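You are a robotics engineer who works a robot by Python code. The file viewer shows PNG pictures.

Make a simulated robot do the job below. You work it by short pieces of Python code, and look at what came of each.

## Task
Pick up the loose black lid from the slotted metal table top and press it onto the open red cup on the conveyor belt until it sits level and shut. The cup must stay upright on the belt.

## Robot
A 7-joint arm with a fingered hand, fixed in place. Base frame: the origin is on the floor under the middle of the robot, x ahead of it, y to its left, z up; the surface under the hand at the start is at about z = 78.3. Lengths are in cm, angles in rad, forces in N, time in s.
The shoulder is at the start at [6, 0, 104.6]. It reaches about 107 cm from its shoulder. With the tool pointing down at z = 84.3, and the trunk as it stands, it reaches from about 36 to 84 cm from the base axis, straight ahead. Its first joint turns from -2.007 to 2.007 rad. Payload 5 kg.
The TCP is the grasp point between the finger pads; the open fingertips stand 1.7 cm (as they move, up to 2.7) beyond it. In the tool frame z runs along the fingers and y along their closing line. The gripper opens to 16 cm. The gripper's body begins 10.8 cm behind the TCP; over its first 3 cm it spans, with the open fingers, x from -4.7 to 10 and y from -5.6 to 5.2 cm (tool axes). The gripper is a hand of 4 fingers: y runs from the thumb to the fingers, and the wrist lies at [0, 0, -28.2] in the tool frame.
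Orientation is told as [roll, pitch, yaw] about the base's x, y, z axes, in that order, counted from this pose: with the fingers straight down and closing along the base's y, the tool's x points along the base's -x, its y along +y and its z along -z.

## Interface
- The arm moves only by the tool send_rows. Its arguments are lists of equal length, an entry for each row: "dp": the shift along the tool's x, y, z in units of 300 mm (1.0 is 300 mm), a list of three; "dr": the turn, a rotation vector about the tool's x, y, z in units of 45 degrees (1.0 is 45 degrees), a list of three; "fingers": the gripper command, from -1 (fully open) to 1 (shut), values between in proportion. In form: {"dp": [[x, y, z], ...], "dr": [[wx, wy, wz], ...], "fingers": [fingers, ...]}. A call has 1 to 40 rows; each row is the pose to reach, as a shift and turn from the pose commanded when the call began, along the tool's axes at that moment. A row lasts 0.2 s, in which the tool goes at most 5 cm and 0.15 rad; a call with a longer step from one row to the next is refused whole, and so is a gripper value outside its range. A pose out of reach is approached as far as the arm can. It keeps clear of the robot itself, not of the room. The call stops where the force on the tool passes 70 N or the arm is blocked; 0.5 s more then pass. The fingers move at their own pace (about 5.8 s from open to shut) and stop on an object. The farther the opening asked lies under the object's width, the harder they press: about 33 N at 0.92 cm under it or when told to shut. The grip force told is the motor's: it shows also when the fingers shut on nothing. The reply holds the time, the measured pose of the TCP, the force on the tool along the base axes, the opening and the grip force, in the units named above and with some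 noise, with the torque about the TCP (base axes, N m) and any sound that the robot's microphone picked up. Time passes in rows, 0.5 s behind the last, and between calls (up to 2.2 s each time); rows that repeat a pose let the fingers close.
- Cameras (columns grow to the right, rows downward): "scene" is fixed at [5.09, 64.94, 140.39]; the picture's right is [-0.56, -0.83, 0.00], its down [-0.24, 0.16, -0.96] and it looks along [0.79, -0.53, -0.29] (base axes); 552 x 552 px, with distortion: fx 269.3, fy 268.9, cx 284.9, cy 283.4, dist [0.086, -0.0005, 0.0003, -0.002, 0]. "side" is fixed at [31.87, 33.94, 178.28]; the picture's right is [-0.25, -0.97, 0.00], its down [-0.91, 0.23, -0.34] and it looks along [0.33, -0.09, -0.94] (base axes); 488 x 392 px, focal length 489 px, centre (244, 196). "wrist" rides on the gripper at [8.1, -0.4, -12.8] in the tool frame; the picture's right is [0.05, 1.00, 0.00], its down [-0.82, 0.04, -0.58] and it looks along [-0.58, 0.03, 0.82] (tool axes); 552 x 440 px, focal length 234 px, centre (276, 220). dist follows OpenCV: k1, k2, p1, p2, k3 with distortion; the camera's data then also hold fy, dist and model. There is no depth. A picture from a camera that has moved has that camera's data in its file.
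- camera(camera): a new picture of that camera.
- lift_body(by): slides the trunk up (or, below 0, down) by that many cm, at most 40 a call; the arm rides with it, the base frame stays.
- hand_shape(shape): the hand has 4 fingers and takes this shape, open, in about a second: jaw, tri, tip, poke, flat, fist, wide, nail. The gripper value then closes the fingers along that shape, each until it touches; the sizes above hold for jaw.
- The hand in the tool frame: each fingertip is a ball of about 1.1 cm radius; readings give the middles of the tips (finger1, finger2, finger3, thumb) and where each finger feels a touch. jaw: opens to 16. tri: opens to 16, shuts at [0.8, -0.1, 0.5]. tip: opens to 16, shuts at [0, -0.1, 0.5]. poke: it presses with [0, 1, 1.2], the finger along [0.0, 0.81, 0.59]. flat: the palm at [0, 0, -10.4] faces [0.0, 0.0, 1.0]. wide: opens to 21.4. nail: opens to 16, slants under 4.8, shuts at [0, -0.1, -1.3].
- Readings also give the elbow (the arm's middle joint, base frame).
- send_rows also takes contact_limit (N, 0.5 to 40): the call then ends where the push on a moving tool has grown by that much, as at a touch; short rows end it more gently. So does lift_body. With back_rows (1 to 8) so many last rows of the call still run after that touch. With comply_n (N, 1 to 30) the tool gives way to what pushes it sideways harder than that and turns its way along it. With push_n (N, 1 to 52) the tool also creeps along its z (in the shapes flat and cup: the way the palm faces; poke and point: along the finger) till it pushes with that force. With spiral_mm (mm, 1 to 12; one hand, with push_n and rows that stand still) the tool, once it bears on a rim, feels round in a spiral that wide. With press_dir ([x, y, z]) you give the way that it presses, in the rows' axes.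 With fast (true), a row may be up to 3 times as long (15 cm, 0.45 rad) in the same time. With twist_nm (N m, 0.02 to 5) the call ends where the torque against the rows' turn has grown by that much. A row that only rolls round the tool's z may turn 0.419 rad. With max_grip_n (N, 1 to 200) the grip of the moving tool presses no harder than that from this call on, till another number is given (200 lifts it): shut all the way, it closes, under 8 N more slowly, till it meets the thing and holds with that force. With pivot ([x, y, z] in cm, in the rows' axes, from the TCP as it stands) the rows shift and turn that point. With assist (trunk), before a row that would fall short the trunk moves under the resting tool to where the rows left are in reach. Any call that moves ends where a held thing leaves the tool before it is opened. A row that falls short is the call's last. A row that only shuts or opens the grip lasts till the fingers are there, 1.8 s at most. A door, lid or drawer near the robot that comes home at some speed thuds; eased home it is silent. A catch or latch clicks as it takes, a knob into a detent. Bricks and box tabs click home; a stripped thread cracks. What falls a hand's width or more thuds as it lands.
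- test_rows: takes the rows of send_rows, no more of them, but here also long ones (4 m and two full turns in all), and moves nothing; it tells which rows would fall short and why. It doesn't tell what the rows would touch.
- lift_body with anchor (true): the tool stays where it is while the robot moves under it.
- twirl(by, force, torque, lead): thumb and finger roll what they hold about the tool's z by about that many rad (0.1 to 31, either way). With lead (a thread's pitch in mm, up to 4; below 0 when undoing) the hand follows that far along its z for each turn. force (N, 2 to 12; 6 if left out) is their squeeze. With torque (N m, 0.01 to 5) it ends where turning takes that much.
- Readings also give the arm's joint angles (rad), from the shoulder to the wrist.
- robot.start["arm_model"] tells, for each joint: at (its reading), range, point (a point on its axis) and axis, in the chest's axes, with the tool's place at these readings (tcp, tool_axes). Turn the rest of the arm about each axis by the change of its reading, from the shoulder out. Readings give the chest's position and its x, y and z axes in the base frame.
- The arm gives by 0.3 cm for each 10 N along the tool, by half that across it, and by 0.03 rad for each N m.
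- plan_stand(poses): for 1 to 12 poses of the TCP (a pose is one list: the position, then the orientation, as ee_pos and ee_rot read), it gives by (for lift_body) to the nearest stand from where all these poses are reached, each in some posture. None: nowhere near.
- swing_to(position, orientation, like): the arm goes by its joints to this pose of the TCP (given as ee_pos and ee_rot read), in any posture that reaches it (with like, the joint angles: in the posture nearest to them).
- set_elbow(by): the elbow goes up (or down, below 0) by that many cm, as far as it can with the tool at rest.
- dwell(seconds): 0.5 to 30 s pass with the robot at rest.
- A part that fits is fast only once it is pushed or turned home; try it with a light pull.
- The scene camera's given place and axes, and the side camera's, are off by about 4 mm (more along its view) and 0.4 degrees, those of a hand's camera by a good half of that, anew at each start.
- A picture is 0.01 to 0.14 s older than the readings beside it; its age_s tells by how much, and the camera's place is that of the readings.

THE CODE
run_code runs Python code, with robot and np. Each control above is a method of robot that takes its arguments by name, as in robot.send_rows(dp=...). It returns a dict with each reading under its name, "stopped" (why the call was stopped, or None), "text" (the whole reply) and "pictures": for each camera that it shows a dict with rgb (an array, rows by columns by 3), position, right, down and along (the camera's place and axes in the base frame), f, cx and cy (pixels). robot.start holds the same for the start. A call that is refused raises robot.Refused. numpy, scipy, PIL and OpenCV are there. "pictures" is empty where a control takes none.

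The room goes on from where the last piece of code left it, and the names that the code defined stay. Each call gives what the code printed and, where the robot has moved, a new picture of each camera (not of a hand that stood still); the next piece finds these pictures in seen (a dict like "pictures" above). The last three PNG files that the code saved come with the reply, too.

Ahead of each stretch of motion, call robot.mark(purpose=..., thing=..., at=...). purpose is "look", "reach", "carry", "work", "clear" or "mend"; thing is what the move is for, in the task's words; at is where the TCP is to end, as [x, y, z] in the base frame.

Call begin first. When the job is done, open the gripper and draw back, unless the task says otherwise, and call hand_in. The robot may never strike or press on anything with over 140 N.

Request:
begin()

```text
The code runs in /workdir/runs/start0.
t: 0.0
ee_pos: [49.25, 0.72, 110.8]
ee_rot: [0.0, -0.002, -0.001]
wrist_force: [0.3, -0.5, -1.3]
torque: [-0.02, 0.0, -0.02]
grip_width: 16.02
grip_force: 0.0
shape: jaw
fingertips: [[2.94, 9.01, 0.73], [0.09, 9.02, 0.65], [-3.03, 9.0, 0.68], [-0.03, -9.23, 0.38]]
joint angles: [0.157, 0.0, 0.173, 1.782, -0.485, 1.623, -2.04]
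elbow: [10.0, -0.06, 143.22]
trunk travel left (down, up): [-65.5, 33.5]
chest position: [-0.03, 0.08, 104.66]
chest axes: [[1.0, 0.0004, 0.0], [-0.0004, 1.0, -0.0001], [0.0, 0.0001, 1.0]]
at 0 s; pictures: scene, wrist, side
```

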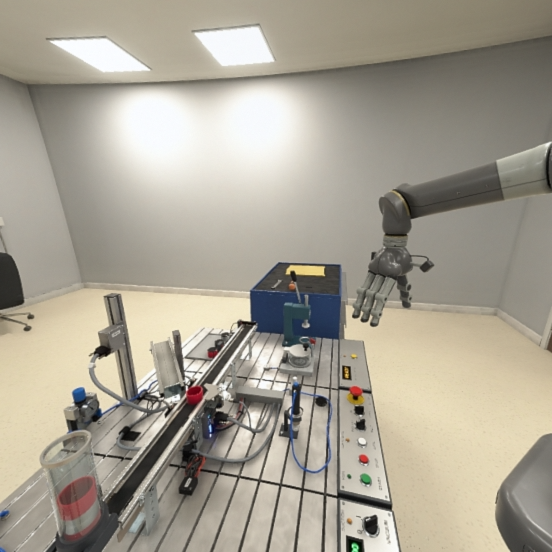

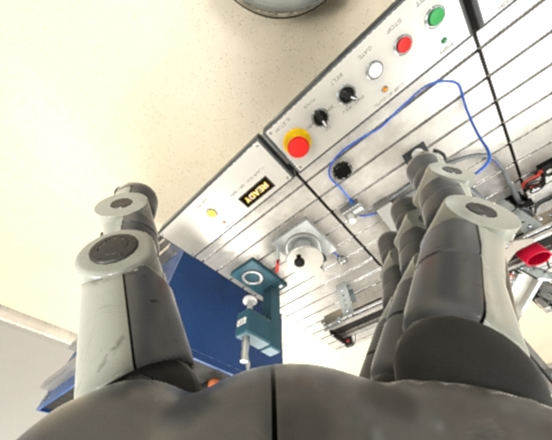

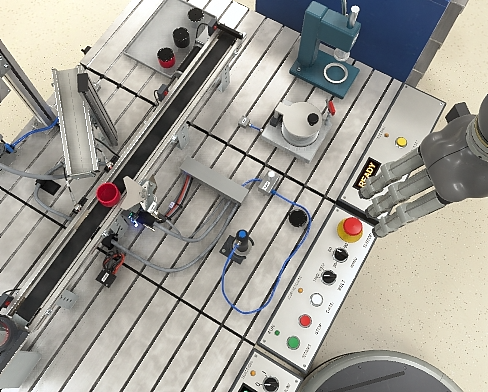

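```python
from PIL import Image
import cv2
S=robot.start
print(S.keys())
for k,p in S['pictures'].items():
    print(k,{a:b for a,b in p.items() if a!='rgb'})
print(S['arm_model'])
def crop(p,box,s,name):
    im=Image.fromarray(np.asarray(p['rgb']).astype(np.uint8)).crop(box)
    im=im.resize((im.width*s,im.height*s),Image.BICUBIC); im.save(name)
P=S['pictures']
crop(P['side'],(60,120,360,320),4,'a.png')
crop(P['scene'],(150,320,390,480),5,'b.png')
crop(P['wrist'],(270,100,552,300),4,'c.png')
```

```text
dict_keys(['stopped', 'text', 't', 'ee_pos', 'ee_rot', 'wrist_force', 'torque', 'grip_width', 'grip_force', 'shape', 'fingertips', 'joint angles', 'elbow', 'trunk travel left (down, up)', 'chest position', 'chest axes', 'pictures', 'arm_model'])
scene {'position': array([  5.09,  64.94, 140.39]), 'right': array([-0.557 , -0.8305,  0.    ]), 'down': array([-0.2435,  0.1633, -0.9561]), 'along': array([ 0.794 , -0.5325, -0.2931]), 'f': 269.3, 'cx': 284.9, 'cy': 283.4, 'fy': 268.9, 'dist': array([ 0.086 , -0.0005,  0.0003, -0.002 ,  0.    ]), 'model': 'radial', 'age_s': 0.039}
wrist {'position': array([ 41.07,   0.27, 123.59]), 'right': array([-5.250e-02,  9.986e-01, -9.000e-04]), 'down': array([0.816 , 0.0435, 0.5765]), 'along': array([ 0.5757,  0.0296, -0.8171]), 'f': 234.4, 'cx': 276.0, 'cy': 220.0, 'age_s': 0.051}
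side {'position': array([ 31.87,  33.94, 178.28]), 'right': array([-0.2484, -0.9687,  0.    ]), 'down': array([-0.9097,  0.2332, -0.3437]), 'along': array([ 0.3329, -0.0854, -0.9391]), 'f': 488.9, 'cx': 244.0, 'cy': 196.0, 'age_s': 0.027}
{'at': [0.15691, -0.00017, 0.17349, 1.78285, -0.48555, 1.62403, -2.03994], 'range': [[-1.95477, 1.95477], [-0.31416, 2.70526], [-2.56563, 2.56563], [0.03491, 2.56563], [-2.86234, 2.86234], [-2.86234, 2.86234], [-3.00197, 3.00197]], 'point': [[6.0, -0.01, -9.99], [6.0, -0.01, 0.01], [5.99, -0.01, 11.61], [9.94, 0.06, 38.7], [23.07, 0.28, 39.92], [49.2, 0.71, 34.29], [49.2, 0.71, 27.29]], 'axis': [[0.0, 0.0001, -1.0], [0.1562, 0.9877, 0.0001], [-0.0001, 0.0, 1.0], [-0.0165, 0.9999, 0.0], [0.9775, 0.0162, -0.2103], [0.3913, 0.7724, -0.5002], [0.0, -0.0001, -1.0]], 'slides': [False, False, False, False, False, False, False], 'tcp': [49.2, 0.71, 6.12], 'tool_axes': [[-1.0, -0.0003, 0.0], [-0.0003, 1.0, -0.0001], [0.0, -0.0001, -1.0]]}
at 0 s; pictures: a.png, b.png, c.png
```

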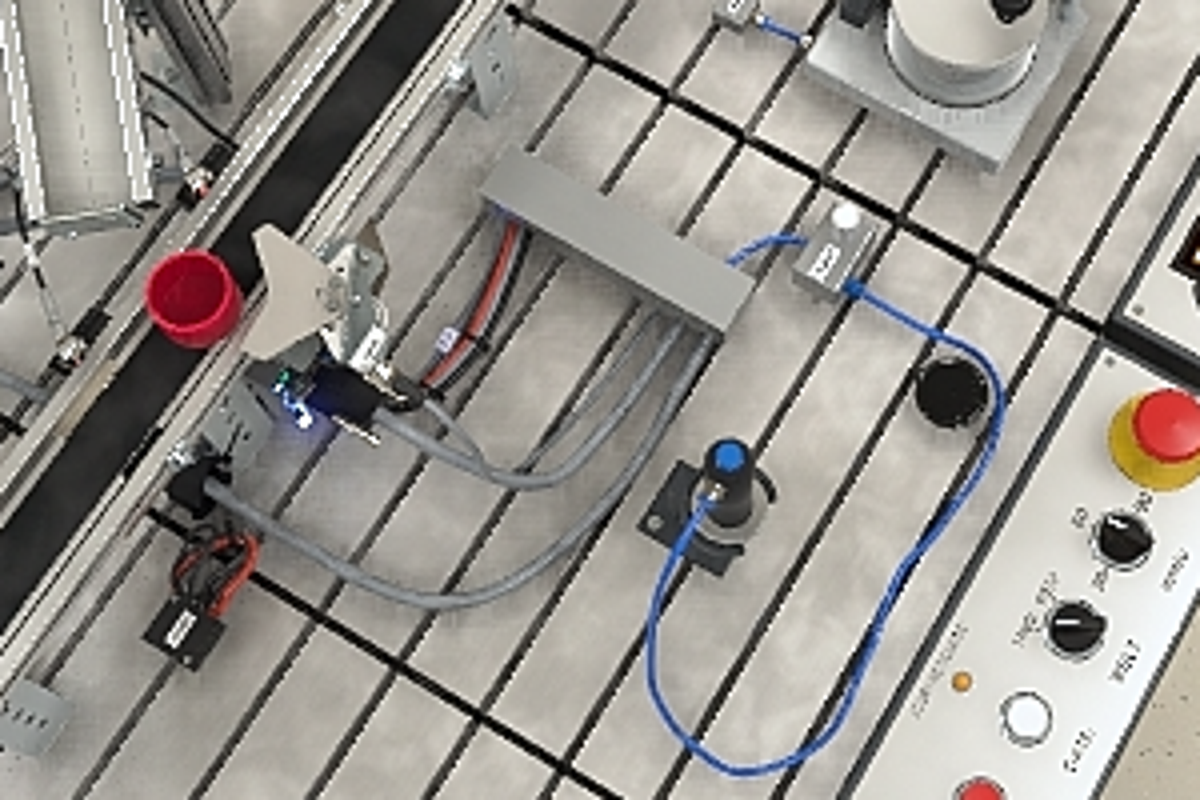

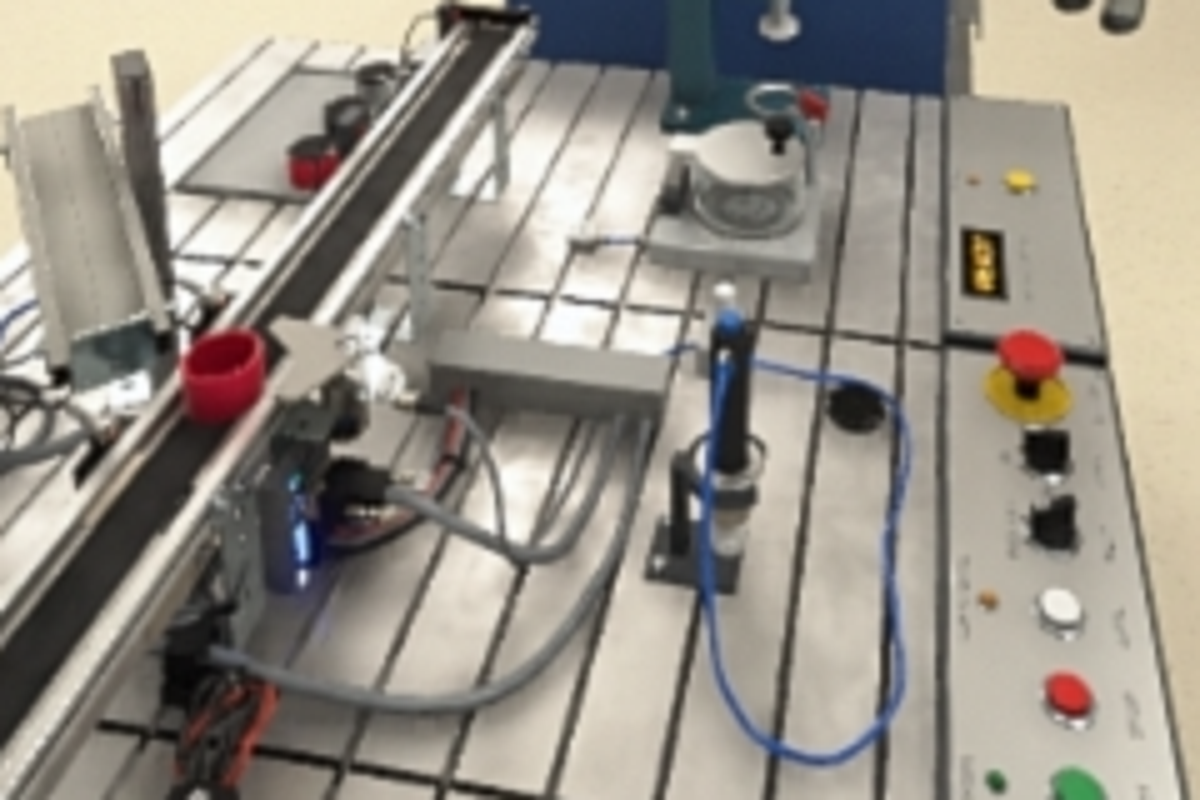

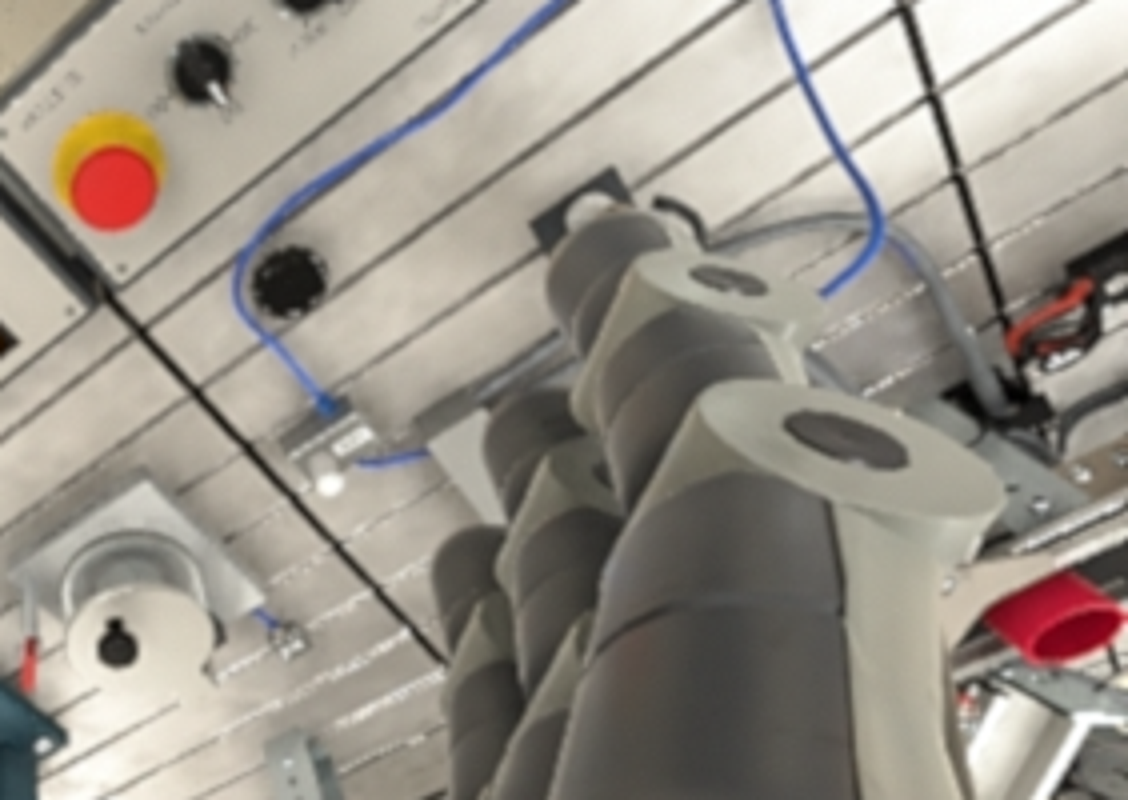

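```python
def getp(cam,n=6):
    ps=[robot.camera(camera=cam)['pictures'][cam] for i in range(n)]
    p=dict(ps[-1]); p['rgb']=np.mean([np.asarray(q['rgb'],float) for q in ps],0)
    for k in ['position','right','down','along']: p[k]=np.mean([q[k] for q in ps],0)
    return p
A={c:getp(c) for c in ['scene','side','wrist']}
def ray(p,u,v):
    x=(u-p['cx'])/p['f']; y=(v-p['cy'])/p.get('fy',p['f'])
    if 'dist' in p:
        K=np.array([[p['f'],0,p['cx']],[0,p['fy'],p['cy']],[0,0,1]])
        x,y=cv2.undistortPoints(np.array([[[u,v]]],float),K,np.array(p['dist']))[0,0]
    d=x*p['right']+y*p['down']+p['along']
    return p['position'],d/np.linalg.norm(d)
def proj(p,X):
    d=np.atleast_2d(X)-p['position']
    x=d@p['right']/(d@p['along']); y=d@p['down']/(d@p['along'])
    if 'dist' in p:
        k1,k2,p1,p2,k3=p['dist']; r2=x*x+y*y; g=1+k1*r2+k2*r2**2
        x,y=x*g+2*p1*x*y+p2*(r2+2*x*x), y*g+p1*(r2+2*y*y)+2*p2*x*y
    return np.c_[x*p['f']+p['cx'],y*p.get('fy',p['f'])+p['cy']]
def tri(obs):
    M=np.zeros((3,3));b=np.zeros(3)
    rs=[ray(*o) for o in obs]
    for o,d in rs:
        Q=np.eye(3)-np.outer(d,d);M+=Q;b+=Q@o
    X=np.linalg.solve(M,b)
    return X.round(2),[round(float(np.linalg.norm(np.cross(X-o,d))),2) for o,d in rs]
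def onz(p,u,v,z):
    o,d=ray(p,u,v);return o+d*(z-o[2])/d[2]
def zoom(p,c,h,s,gamma=1.0):
    a=np.asarray(p['rgb'],float)/255
    a=(np.clip(a,0,1)**gamma*255).astype(np.uint8)
    im=Image.fromarray(a).crop((c[0]-h,c[1]-h,c[0]+h,c[1]+h))
    return im.resize((2*h*s,2*h*s),Image.BICUBIC)
def row(ims,name):
    W=sum(i.width for i in ims);H=max(i.height for i in ims)
    o=Image.new('RGB',(W,H));x=0
    for i in ims:o.paste(i,(x,0));x+=i.width
    o.save(name)
row([zoom(A['side'],(298,218),20,12,.6),zoom(A['scene'],(321,401),20,12,.6),zoom(A['wrist'],(342,170),20,12,.6)],'a.png')
row([zoom(A['side'],(108,194),20,12,.8),zoom(A['scene'],(195,395),20,12,.8),zoom(A['wrist'],(532,254),20,12,.8)],'b.png')
row([zoom(A['side'],(178,42),40,8,.6),zoom(A['scene'],(218,348),20,16,.6)],'c.png')
print(tri([(A['side'],297.8,218.3),(A['scene'],321.3,401.3),(A['wrist'],342.3,170.6)]))
print(tri([(A['side'],107.5,193),(A['scene'],194.7,391.2),(A['wrist'],539,258)]))
```

```text
(array([59.45, 14.78, 78.46]), [0.2, 0.37, 0.29])
(array([69.34, 50.72, 91.92]), [0.17, 0.23, 0.08])
at 0 s; pictures: a.png, b.png, c.png
```

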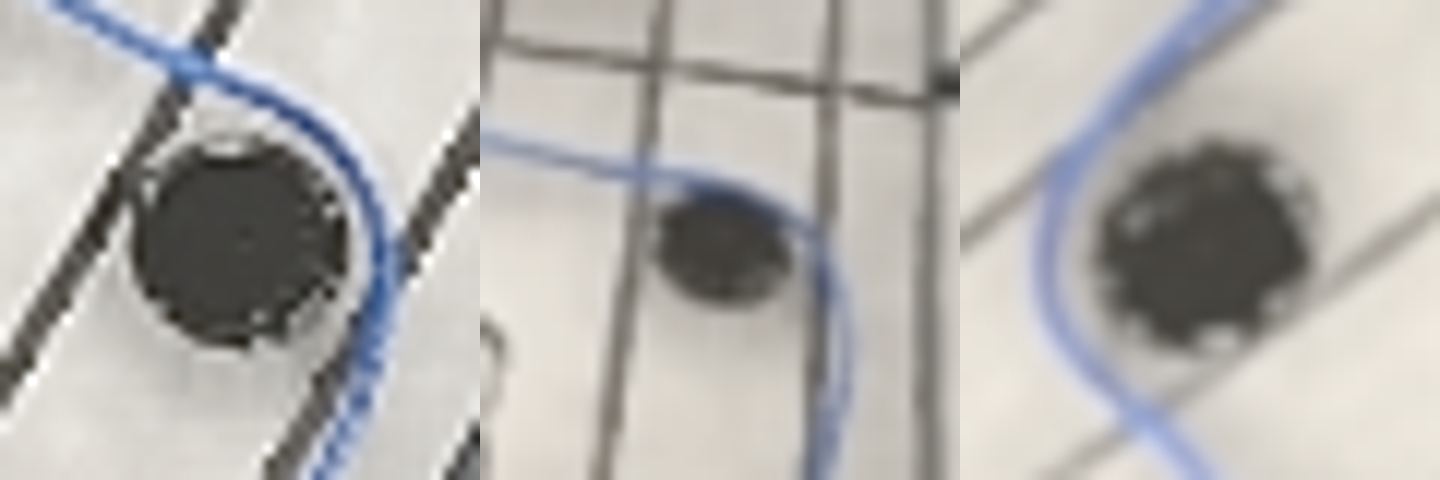

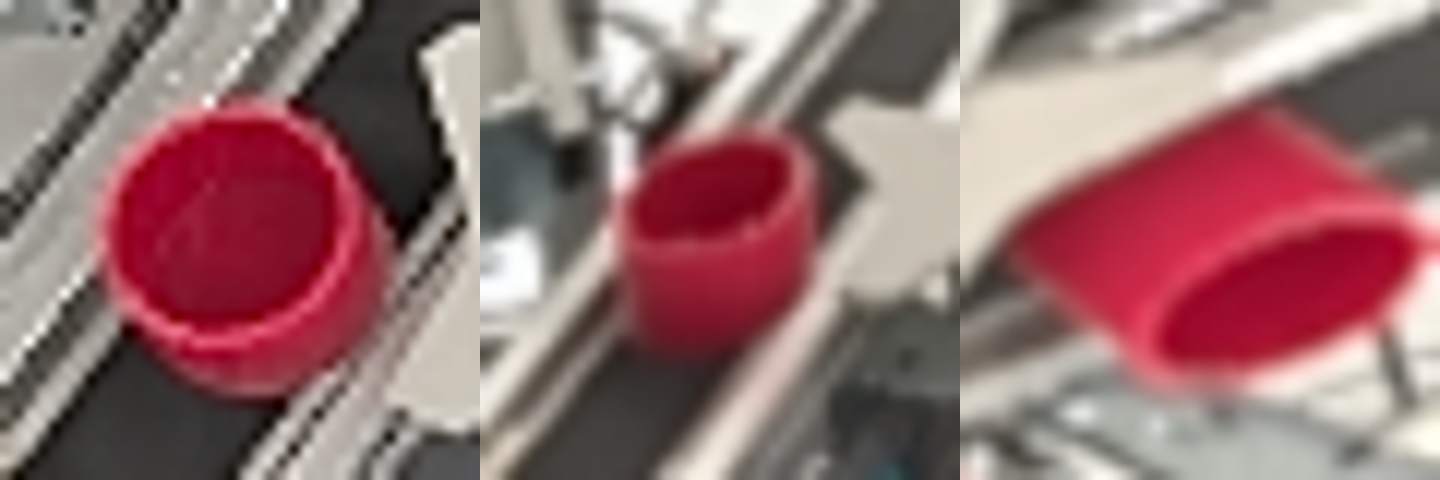

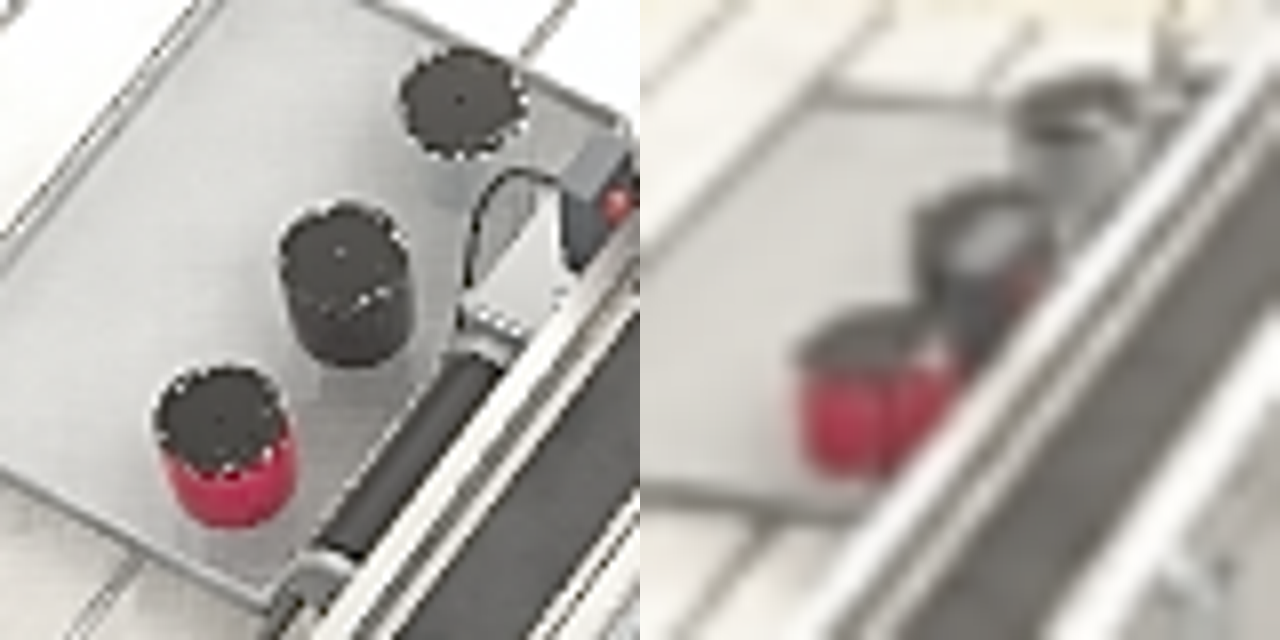

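```python
from PIL import ImageDraw
def ortho(p,c,h,z,n=480,gamma=.8,grid=2):
    # picture: up = +x, left = +y
    t=(np.arange(n)+.5)/n*2*h-h
    Y,X=np.meshgrid(c[1]-t,c[0]-t)
    uv=proj(p,np.c_[X.ravel(),Y.ravel(),np.full(X.size,z)]).reshape(n,n,2).astype(np.float32)-.5
    a=cv2.remap(np.asarray(p['rgb'],np.float32),uv[...,0],uv[...,1],cv2.INTER_CUBIC)
    im=Image.fromarray((np.clip(a/255,0,1)**gamma*255).astype(np.uint8))
    d=ImageDraw.Draw(im)
    if grid:
        for gx in np.arange(np.ceil((c[0]-h)/grid)*grid,c[0]+h,grid):
            r=(c[0]+h-gx)/2/h*n; d.text((1,r-5),'%g'%gx,fill=(0,160,0))
            for gy in np.arange(np.ceil((c[1]-h)/grid)*grid,c[1]+h,grid):
                q=(c[1]+h-gy)/2/h*n; d.ellipse((q-1,r-1,q+1,r+1),fill=(0,200,0))
        for gy in np.arange(np.ceil((c[1]-h)/grid)*grid,c[1]+h,grid):
            d.text(((c[1]+h-gy)/2/h*n-5,1),'%g'%gy,fill=(0,160,0))
    return im
row([ortho(A[c],(59.5,16),14,78.3,500) for c in ['side','scene','wrist']],'a.png')
row([ortho(A[c],(69.3,50.7),14,91.9,500) for c in ['side','scene','wrist']],'b.png')
crop(A['scene'],(20,270,300,552),4,'c.png')
```

```text
at 0 s; pictures: a.png, b.png, c.png
```

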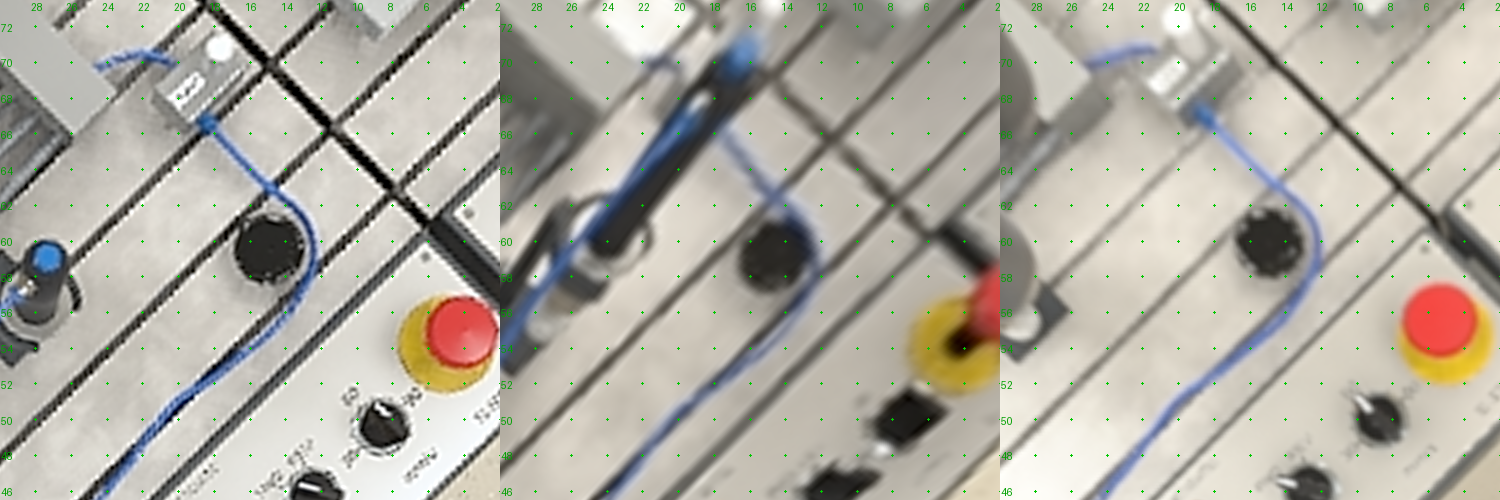

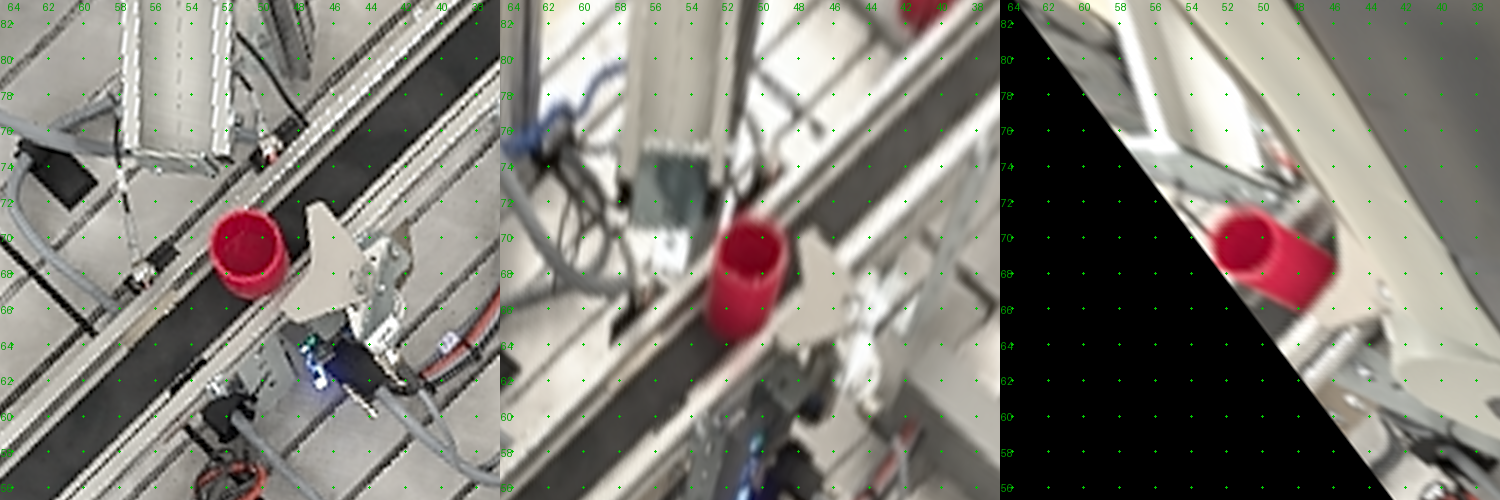

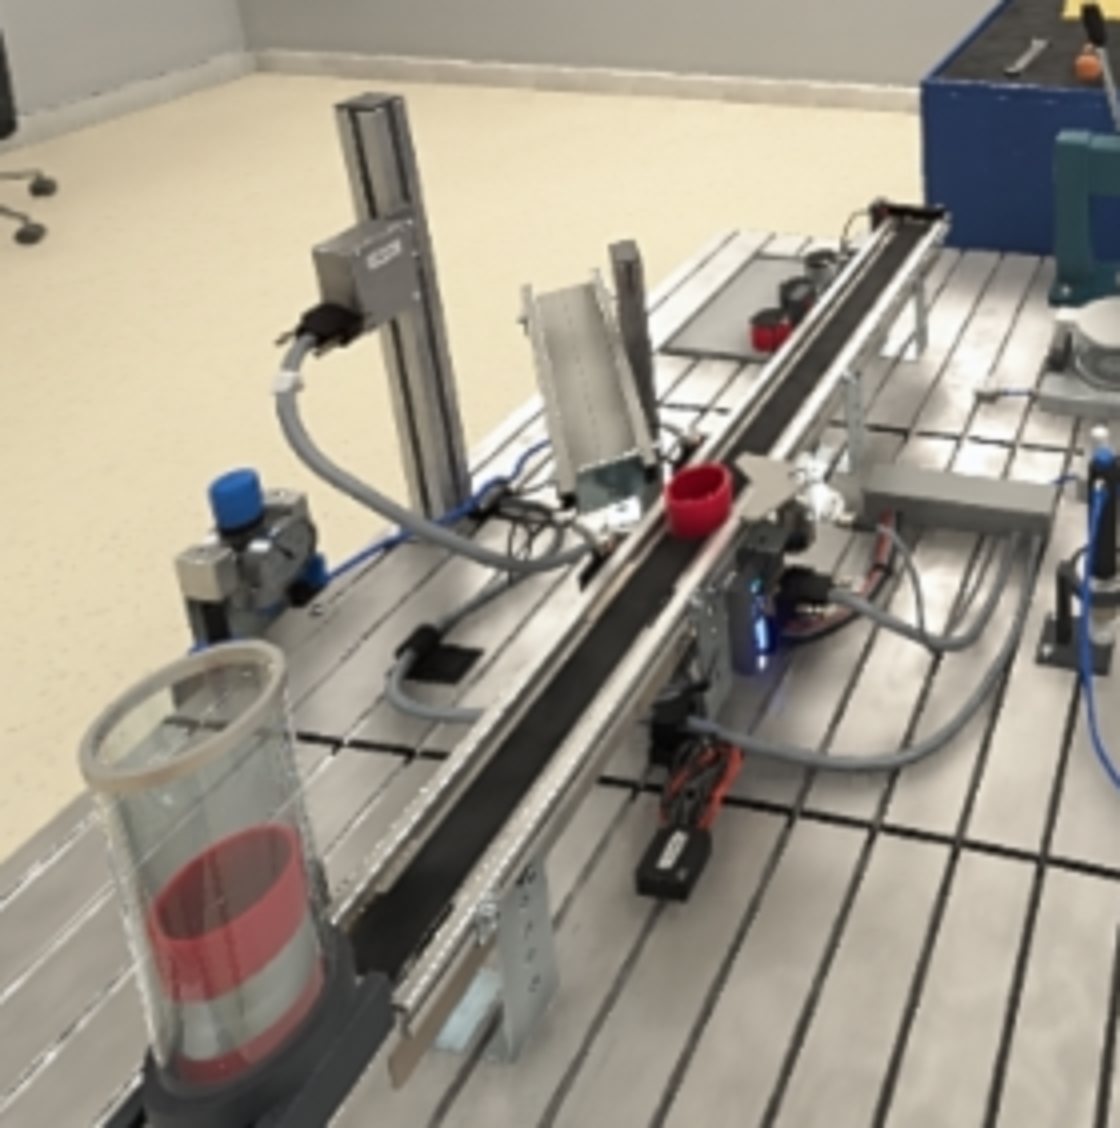

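```python
from scipy.spatial.transform import Rotation as Rot, Slerp
R0=np.diag([-1.,1,-1])
def Rt(yaw,lean):  # lean>0: wrist leans to tool -x (away from the camera)
    return Rot.from_euler('xyz',[0,np.radians(lean),np.radians(yaw)]).as_matrix()@R0
def rpy(R): return Rot.from_matrix(R@R0.T).as_euler('xyz')
def Rof(r): return Rot.from_euler('xyz',r['ee_rot']).as_matrix()@R0
print('pen top',tri([(A['side'],242.5,233.7),(A['scene'],296,383.6)]))
print('valve knob',tri([(A['side'],271.5,174),(A['scene'],295,378.5),(A['wrist'],352.3,221)]))
print('press knob',tri([(A['side'],313,119),(A['scene'],305.8,345),(A['wrist'],299.5,262.5)]))
print('estop',tri([(A['side'],352,226),(A['scene'],356,390.5),(A['wrist'],298.5,147)]))
print('post top',tri([(A['side'],82,77),(A['scene'],176,331.5)]))
print('chute top L',tri([(A['side'],55,71),(A['scene'],152,342.5)]))
print('chute low R',tri([(A['side'],96,172),(A['scene'],181,383.5)]))
print('gate tip',tri([(A['side'],124.5,177),(A['scene'],205.5,384)]))
print('gate tip2',tri([(A['side'],122,208.5),(A['scene'],205.5,399.5)]))
cup=np.array([69.4,50.8,91.9]); lid=np.array([59.6,14.85,78.6])
for l in [0,5,7,9,11]:
    R=Rt(-141.3,l); p=cup+[0,0,1.2]
    print(l,(p-28.2*R[:,2]).round(1),robot.plan_stand(poses=[list(p)+list(rpy(R)),list(lid+[0,0,1.3])+list(rpy(Rt(-78,l)))])['text'])
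row([zoom(A['scene'],(392,280),55,8),zoom(A['side'],(410,190),55,6)],'a.png')
```

```text
pen top (array([54.91, 28.14, 93.36]), [0.18, 0.18])
valve knob (array([69.2 , 18.15, 82.32]), [0.18, 0.37, 0.28])
press knob (array([77.05,  7.25, 87.67]), [0.18, 0.18, 0.18])
estop (array([54.13,  4.99, 81.72]), [0.29, 0.39, 0.22])
post top (array([ 89.65,  50.  , 100.43]), [0.23, 0.23])
chute top L (array([96.08, 56.15, 95.57]), [0.09, 0.09])
chute low R (array([74.49, 52.55, 91.71]), [0.19, 0.19])
gate tip (array([72.29, 47.15, 90.63]), [0.31, 0.31])
gate tip2 (array([66.24, 48.89, 90.46]), [0.1, 0.1])
0 [ 69.4  50.8 121.3] by: None
5 [ 67.5  49.3 121.2] by: None
7 [ 66.7  48.7 121.1] by: None
9 [ 66.  48. 121.] by: None
11 [ 65.2  47.4 120.8] by: None
at 0 s; pictures: scene, wrist, side, a.png
```

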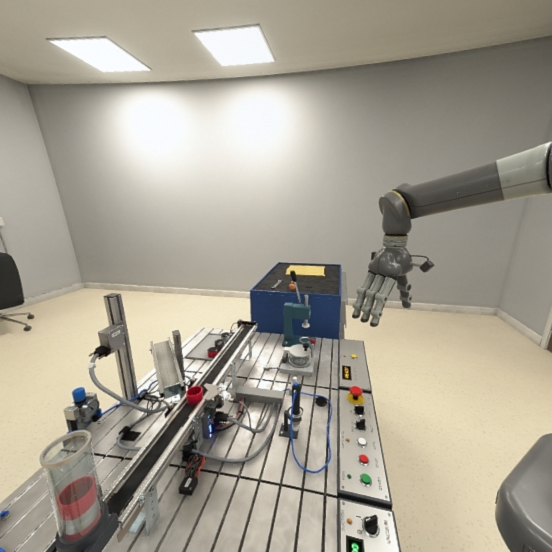

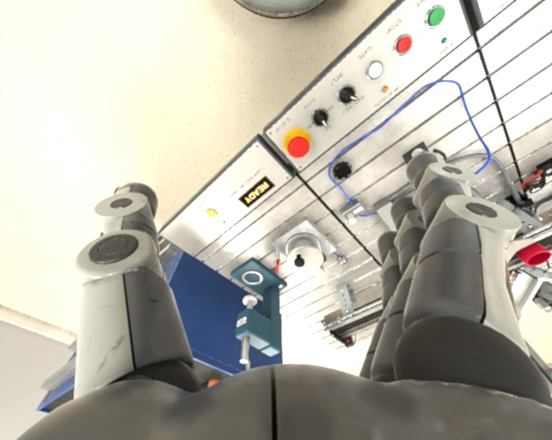

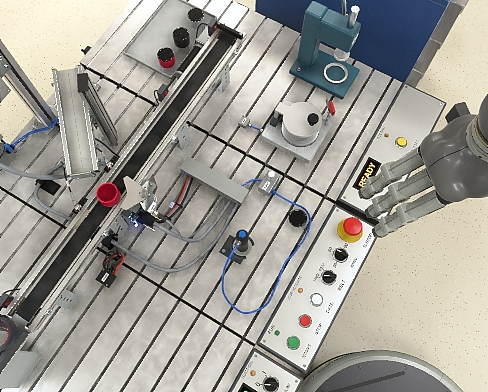

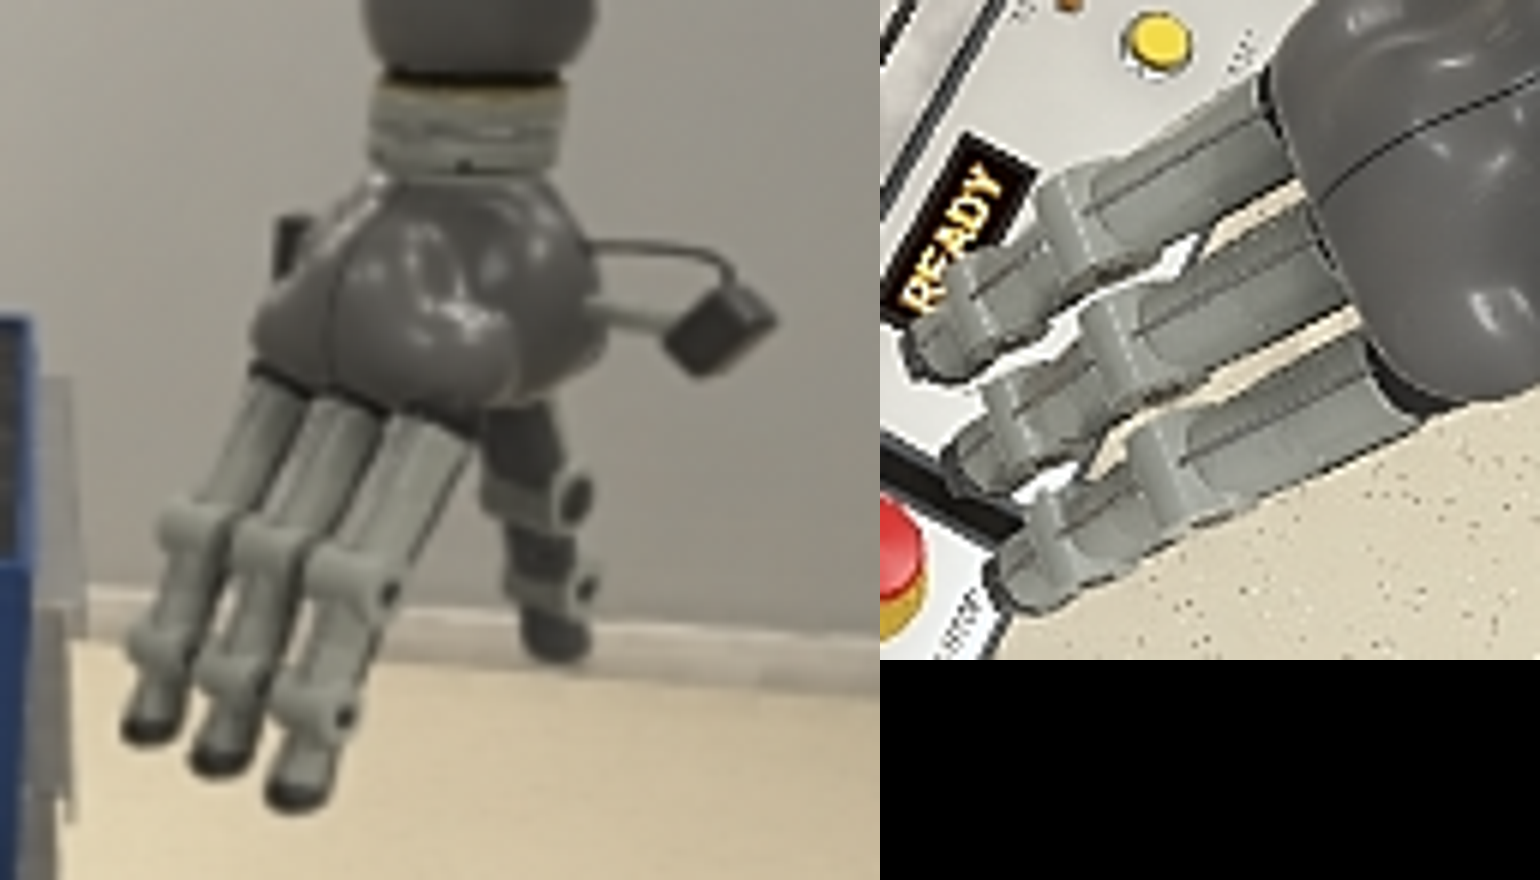

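```python
cmd_p=np.array(S['ee_pos'],float); cmd_R=Rof(S)
def rel(poses):
    dp=[(cmd_R.T@(np.array(p)-cmd_p)/30).tolist() for p,R in poses]
    dr=[(Rot.from_matrix(cmd_R.T@R).as_rotvec()/(np.pi/4)).tolist() for p,R in poses]
    return dp,dr
def test(poses):
    dp,dr=rel(poses)
    return robot.test_rows(dp=dp,dr=dr,fingers=[-1]*len(dp))['text']
for l in [0,7,9,11,13,15,18,22]:
    R=Rt(-141.3,l); p=cup+[0,0,1.2]
    print(l,'cup',robot.plan_stand(poses=[list(p)+list(rpy(R))])['text'],'lid',robot.plan_stand(poses=[list(lid+[0,0,1.3])+list(rpy(Rt(-78,l)))])['text'],'cup other',robot.plan_stand(poses=[list(p)+list(rpy(Rt(38.7,-l)))])['text'])
    print('   ',test([(lid+[0,0,10],Rt(-78,l)),(lid+[0,0,1.3],Rt(-78,l)),(lid+[0,0,20],Rt(-90,l)),(p+[0,0,4],R),(p,R)]))
```

```text
0 cup by: None lid by: 0.0 cup other by: None
    would fall short: row 4, 5 (row 4: the arm is stretched; short by 7.0 cm and 0.157 rad; no clear posture reaches the last pose from here; it does with the tool turned by [0.332, -0.401, 0.0] rad about the base axes; with assist the robot looks for a place from which the rows are in reach)
fingertips at the last pose, as now bent (base frame): [[77.2, 45.7, 92.3], [74.9, 43.8, 92.3], [72.5, 41.9, 92.3], [63.5, 58.0, 92.6]]
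7 cup by: None lid by: 0.0 cup other by: None
    would fall short: row 4, 5 (row 4: the arm is stretched; short by 2.7 cm and 0.07 rad; the last pose is in reach with the trunk moved by 5.0 cm; with assist the robot looks for a place from which the rows are in reach)
fingertips at the last pose, as now bent (base frame): [[77.3, 45.7, 92.6], [75.0, 43.9, 92.3], [72.6, 42.0, 91.9], [63.5, 58.0, 92.6]]
9 cup by: None lid by: 0.0 cup other by: None
    would fall short: row 4 (row 4: the arm is stretched; short by 1.2 cm and 0.035 rad; another posture of the arm reaches the last pose; with assist the robot looks for a place from which the rows are in reach)
fingertips at the last pose, as now bent (base frame): [[77.3, 45.7, 92.7], [75.0, 43.9, 92.3], [72.7, 42.0, 91.8], [63.5, 58.0, 92.6]]
11 cup by: None lid by: 0.0 cup other by: None
    every row is in reach
fingertips at the last pose, as now bent (base frame): [[77.3, 45.7, 92.8], [75.0, 43.9, 92.3], [72.7, 42.0, 91.7], [63.5, 58.0, 92.6]]
13 cup by: None lid by: 0.0 cup other by: None
    every row is in reach
fingertips at the last pose, as now bent (base frame): [[77.3, 45.7, 92.9], [75.0, 43.9, 92.3], [72.7, 42.1, 91.6], [63.6, 58.0, 92.6]]
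15 cup by: 10.0 lid by: 0.0 cup other by: 10.0
    every row is in reach
fingertips at the last pose, as now bent (base frame): [[77.3, 45.7, 93.1], [75.0, 43.9, 92.3], [72.8, 42.1, 91.5], [63.6, 58.1, 92.6]]
18 cup by: 10.0 lid by: 0.0 cup other by: 10.0
    every row is in reach
fingertips at the last pose, as now bent (base frame): [[77.3, 45.7, 93.2], [75.1, 43.9, 92.3], [72.8, 42.1, 91.4], [63.6, 58.1, 92.6]]
22 cup by: 10.0 lid by: 0.0 cup other by: 10.0
    every row is in reach
fingertips at the last pose, as now bent (base frame): [[77.3, 45.7, 93.4], [75.1, 44.0, 92.3], [72.9, 42.2, 91.2], [63.6, 58.1, 92.6]]
at 0 s; pictures: scene, wrist, side
```

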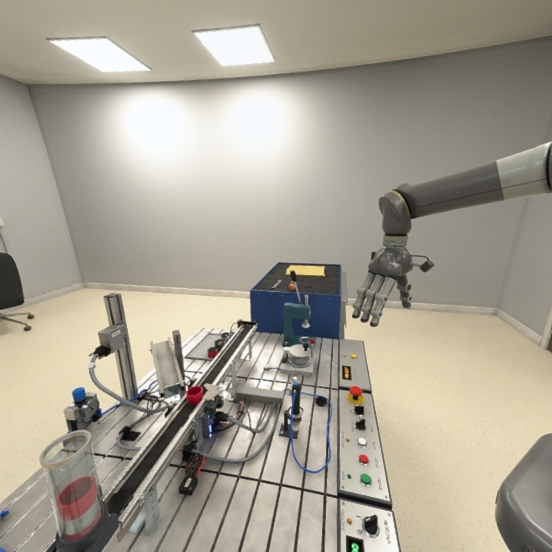

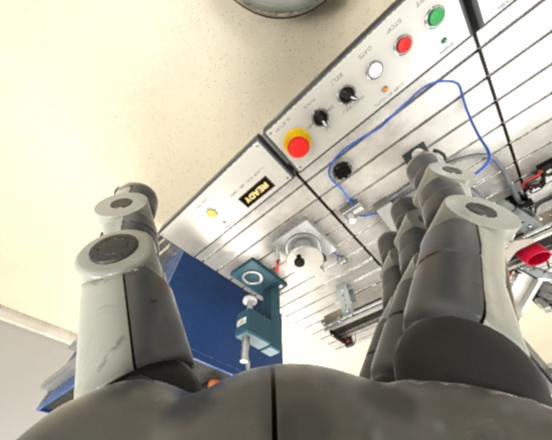

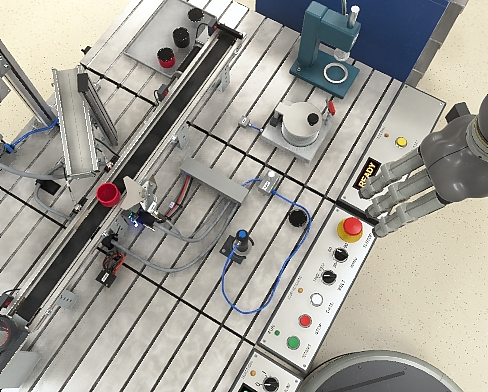

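```python
from scipy.ndimage import map_coordinates
def samp(p,X):
    uv=proj(p,X)-.5
    a=np.asarray(p['rgb'],float)
    return np.stack([map_coordinates(a[...,k],[uv[:,1],uv[:,0]],order=1) for k in range(3)],1)
# profile across the slots through the lid, and beside it
az=np.radians(46.7); n=np.array([np.cos(az),np.sin(az),0]); 
def slotpos(p,n,along,rng):
    e=np.array([n[1],-n[0],0]); t=np.arange(rng[0],rng[1],.02); out=[]
    for a in along:
        g=samp(p,np.array([59.6,14.9,78.3])+a*e+t[:,None]*n).mean(1)
        w=np.clip(min(g[0],g[-1])*.9-g,0,None); out.append((w*t).sum()/w.sum())
    return np.round(out,2)
az=np.radians(43.3); n=np.array([np.cos(az),np.sin(az),0])
for c in A:
    print(c,slotpos(A[c],n,[-6,-5,-4,-3,4,5,6],(1,3.6)))
row([ortho(A[c],(59.6,14.9),4.5,78.3,500,.6,1) for c in ['side','scene','wrist']],'a.png')
t=np.arange(-3,3.01,.2)
for c in A:
    d=np.array([59.6,14.9,0])-A[c]['position']*[1,1,0]; d/=np.linalg.norm(d); e=np.array([-d[1],d[0],0])
    print(c,d.round(2)); print(samp(A[c],np.array([59.6,14.9,78.3])+t[:,None]*d)[:,0].round().astype(int)); print(samp(A[c],np.array([59.6,14.9,78.3])+t[:,None]*e)[:,0].round().astype(int))
```

```text
scene [1.69 1.7  1.68 1.73 1.93 2.02 2.05]
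side [2.14 2.17 2.14 2.22 2.41 2.42 2.43]
wrist [2.03 2.05 2.06 2.09 2.28 2.34 2.36]
scene [ 0.74 -0.68  0.  ]
[157 154 134 112  83  53  39  34  31  29  28  27  27  27  27  27  27  27
  27  26  25  24  24  24  32  43  63  96 128 151 173]
[ 77  87 102  89  52  37  28  28  28  28  27  28  28  28  27  27  27  27
  26  31  43  78  95  88  89 108 167 188 190 189 189]
side [ 0.82 -0.57  0.  ]
[157 155 156 162 137  53  30  24  26  27  27  27  27  27  29  27  25  27
  27  27  27  27  24  25  36 145 167 104  47 119 206]
[125  68  21 113 156  93  37  36  36  32  26  27  28  28  30  27  27  27
  27  28  27  27  23  32  42  46  36  30 114 219 207]
wrist [0.78 0.62 0.  ]
[ 93  85 106 125 130 124 101  63  41  36  39  39  33  31  31  32  32  32
  31  30  30  30  30  31  36  58  91 149 191 213 216]
[139 115 144 156 136  94  62  44  30  30  30  30  30  31  32  32  31  30
  30  30  29  45  91 118 137 167 180 187 195 202 206]
at 0 s; pictures: a.png
```

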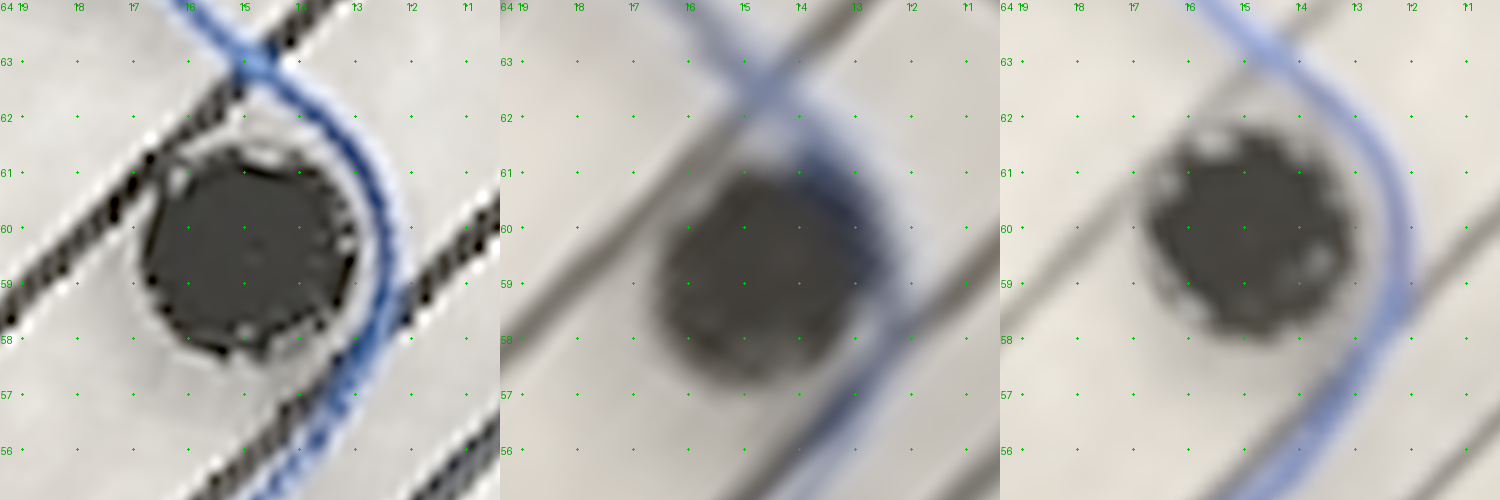

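```python
def path(wps,n):
    # smooth path from the commanded pose through waypoints
    from scipy.interpolate import PchipInterpolator
    ps=np.array([cmd_p]+[w[0] for w in wps]); Rs=Rot.from_matrix([cmd_R]+[w[1] for w in wps])
    d=np.linalg.norm(np.diff(ps,axis=0),axis=1)+15*(Rs[:-1].inv()*Rs[1:]).magnitude()+1e-6
    s=np.r_[0,np.cumsum(d)];s/=s[-1]
    t=np.arange(1,n+1)/n; u=np.clip(3*t**2-2*t**3,0,1)
    P=PchipInterpolator(s,ps)(u); Q=Slerp(s,Rs)(u).as_matrix()
    return list(zip(P,Q))
def send(poses,f,**kw):
    global cmd_p,cmd_R,last
    dp,dr=rel(poses)
    f=[float(f)]*len(dp) if np.isscalar(f) else [float(x) for x in f]
    r=robot.send_rows(dp=dp,dr=dr,fingers=f,**kw)
    if r['stopped'] or 'push_n' in kw or 'comply_n' in kw:
        cmd_p=np.array(r['ee_pos'],float); cmd_R=Rof(r)
    else:
        cmd_p=np.array(poses[-1][0],float); cmd_R=poses[-1][1]
    last=r; print(r['text']); return r
def tips(r): return np.array(r['ee_pos'])+np.array(r['fingertips'])@Rof(r).T
Rg=Rt(-78,12); Rc=Rt(-141.3,12)
hov=np.array([59.4,14.8,86.0])
robot.mark(purpose='reach',thing='loose black lid',at=[59.4,14.8,80.3])
r=robot.hand_shape(shape='tip'); print(r['text'])
ft=np.array(r['fingertips']); W=hov+ft@Rg.T; print(W.round(1))
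if W[:,2].min()>84.5:
    r=send(path([(np.array([57.5,12,96]),Rt(-66,10)),(hov,Rg)],20),0.28)
    print(tips(r).round(2))
```

```text
t: 0.9
ee_pos: [49.25, 0.69, 110.8]
ee_rot: [0.0, -0.002, -0.001]
wrist_force: [-0.5, 0.9, -0.6]
torque: [0.02, -0.03, 0.01]
grip_width: 16.02
grip_force: 0.1
shape: tip
fingertips: [[2.98, 12.19, -1.3], [0.09, 9.02, 0.65], [-3.05, 12.16, -1.35], [0.0, -9.28, 0.35]]
joint angles: [0.157, 0.0, 0.173, 1.782, -0.485, 1.623, -2.04]
elbow: [9.97, 0.03, 143.39]
trunk travel left (down, up): [-65.5, 33.5]
chest position: [-0.03, 0.08, 104.66]
chest axes: [[1.0, -0.0001, 0.0], [0.0001, 1.0, -0.0001], [0.0, 0.0001, 1.0]]
[[70.8 19.9 87.9]
 [68.2 16.9 85.4]
 [72.  14.1 86.7]
 [50.3 12.9 85.7]]
t: 5.4
ee_pos: [59.28, 14.83, 85.79]
ee_rot: [-0.005, 0.207, -1.358]
wrist_force: [-0.3, 0.2, -0.1]
torque: [-0.01, -0.01, -0.03]
grip_width: 5.64
grip_force: 0.0
shape: tip
fingertips: [[3.0, 12.47, -1.51], [0.01, 3.9, 0.63], [-2.95, 12.45, -1.58], [0.02, -4.16, 0.42]]
joint angles: [-0.068, 0.532, 0.126, 1.749, -0.091, 1.033, -0.431]
elbow: [28.81, 1.98, 135.85]
joints allow a turn about the tool's z of: [5.061, -3.142]
trunk travel left (down, up): [-65.5, 33.5]
chest position: [-0.03, 0.08, 104.66]
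chest axes: [[1.0, 0.0, 0.0], [0.0, 1.0, -0.0001], [0.0, 0.0001, 1.0]]
[[70.92 20.04 87.82]
 [63.06 15.79 85.16]
 [72.13 14.33 86.67]
 [55.19 14.05 85.4 ]]
at 5 s; pictures: scene, wrist, side
```

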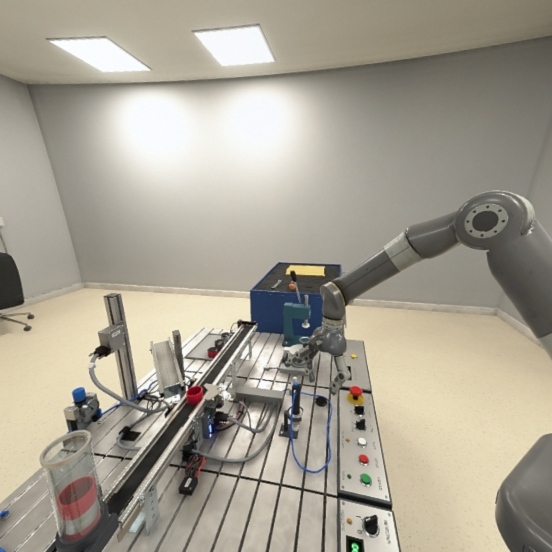

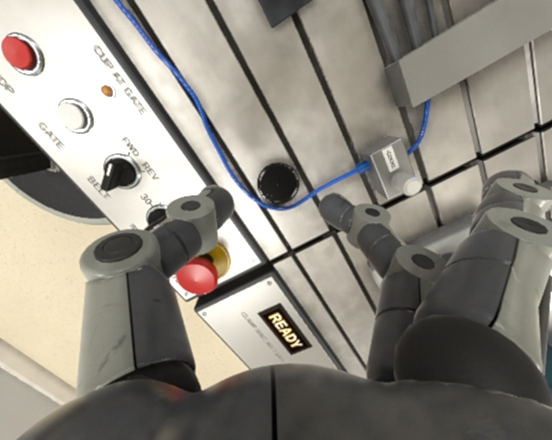

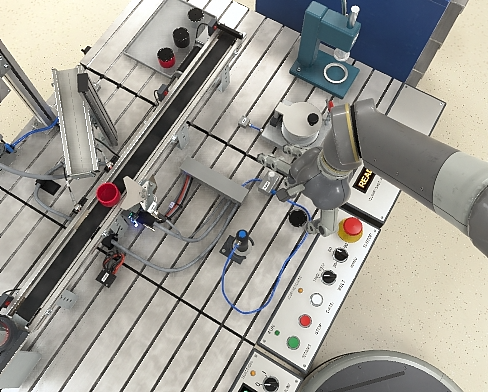

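```python
B={c:getp(c) for c in ['scene','side','wrist']}
print({k:v for k,v in B['wrist'].items() if k!='rgb'})
row([zoom(B['wrist'],(279,184),40,9,.55),zoom(B['wrist'],(395,170),45,8,.8)],'a.png')
row([ortho(p,(67,15),11,78.3,500) for p in [A['side'],A['wrist'],B['wrist']]],'b.png')
row([zoom(A['side'],(272,172),30,10),zoom(A['wrist'],(345,222),30,10)],'c.png')
print(tri([(A['side'],271.5,174),(B['wrist'],412.5,186.5),(A['wrist'],352.3,221)]))
print(tri([(B['wrist'],412.5,186.5),(A['wrist'],352.3,221)]))
```

```text
{'position': array([ 57.71,  19.86, 100.03]), 'right': array([0.9656, 0.2601, 0.0062]), 'down': array([ 0.2363, -0.887 ,  0.3969]), 'along': array([ 0.1087, -0.3818, -0.9178]), 'f': 234.4, 'cx': 276.0, 'cy': 220.0, 'age_s': 0.025}
(array([69.27, 18.15, 82.49]), [0.2, 0.17, 0.12])
(array([69.11, 18.01, 82.81]), [0.08, 0.08])
at 5 s; pictures: a.png, b.png, c.png
```

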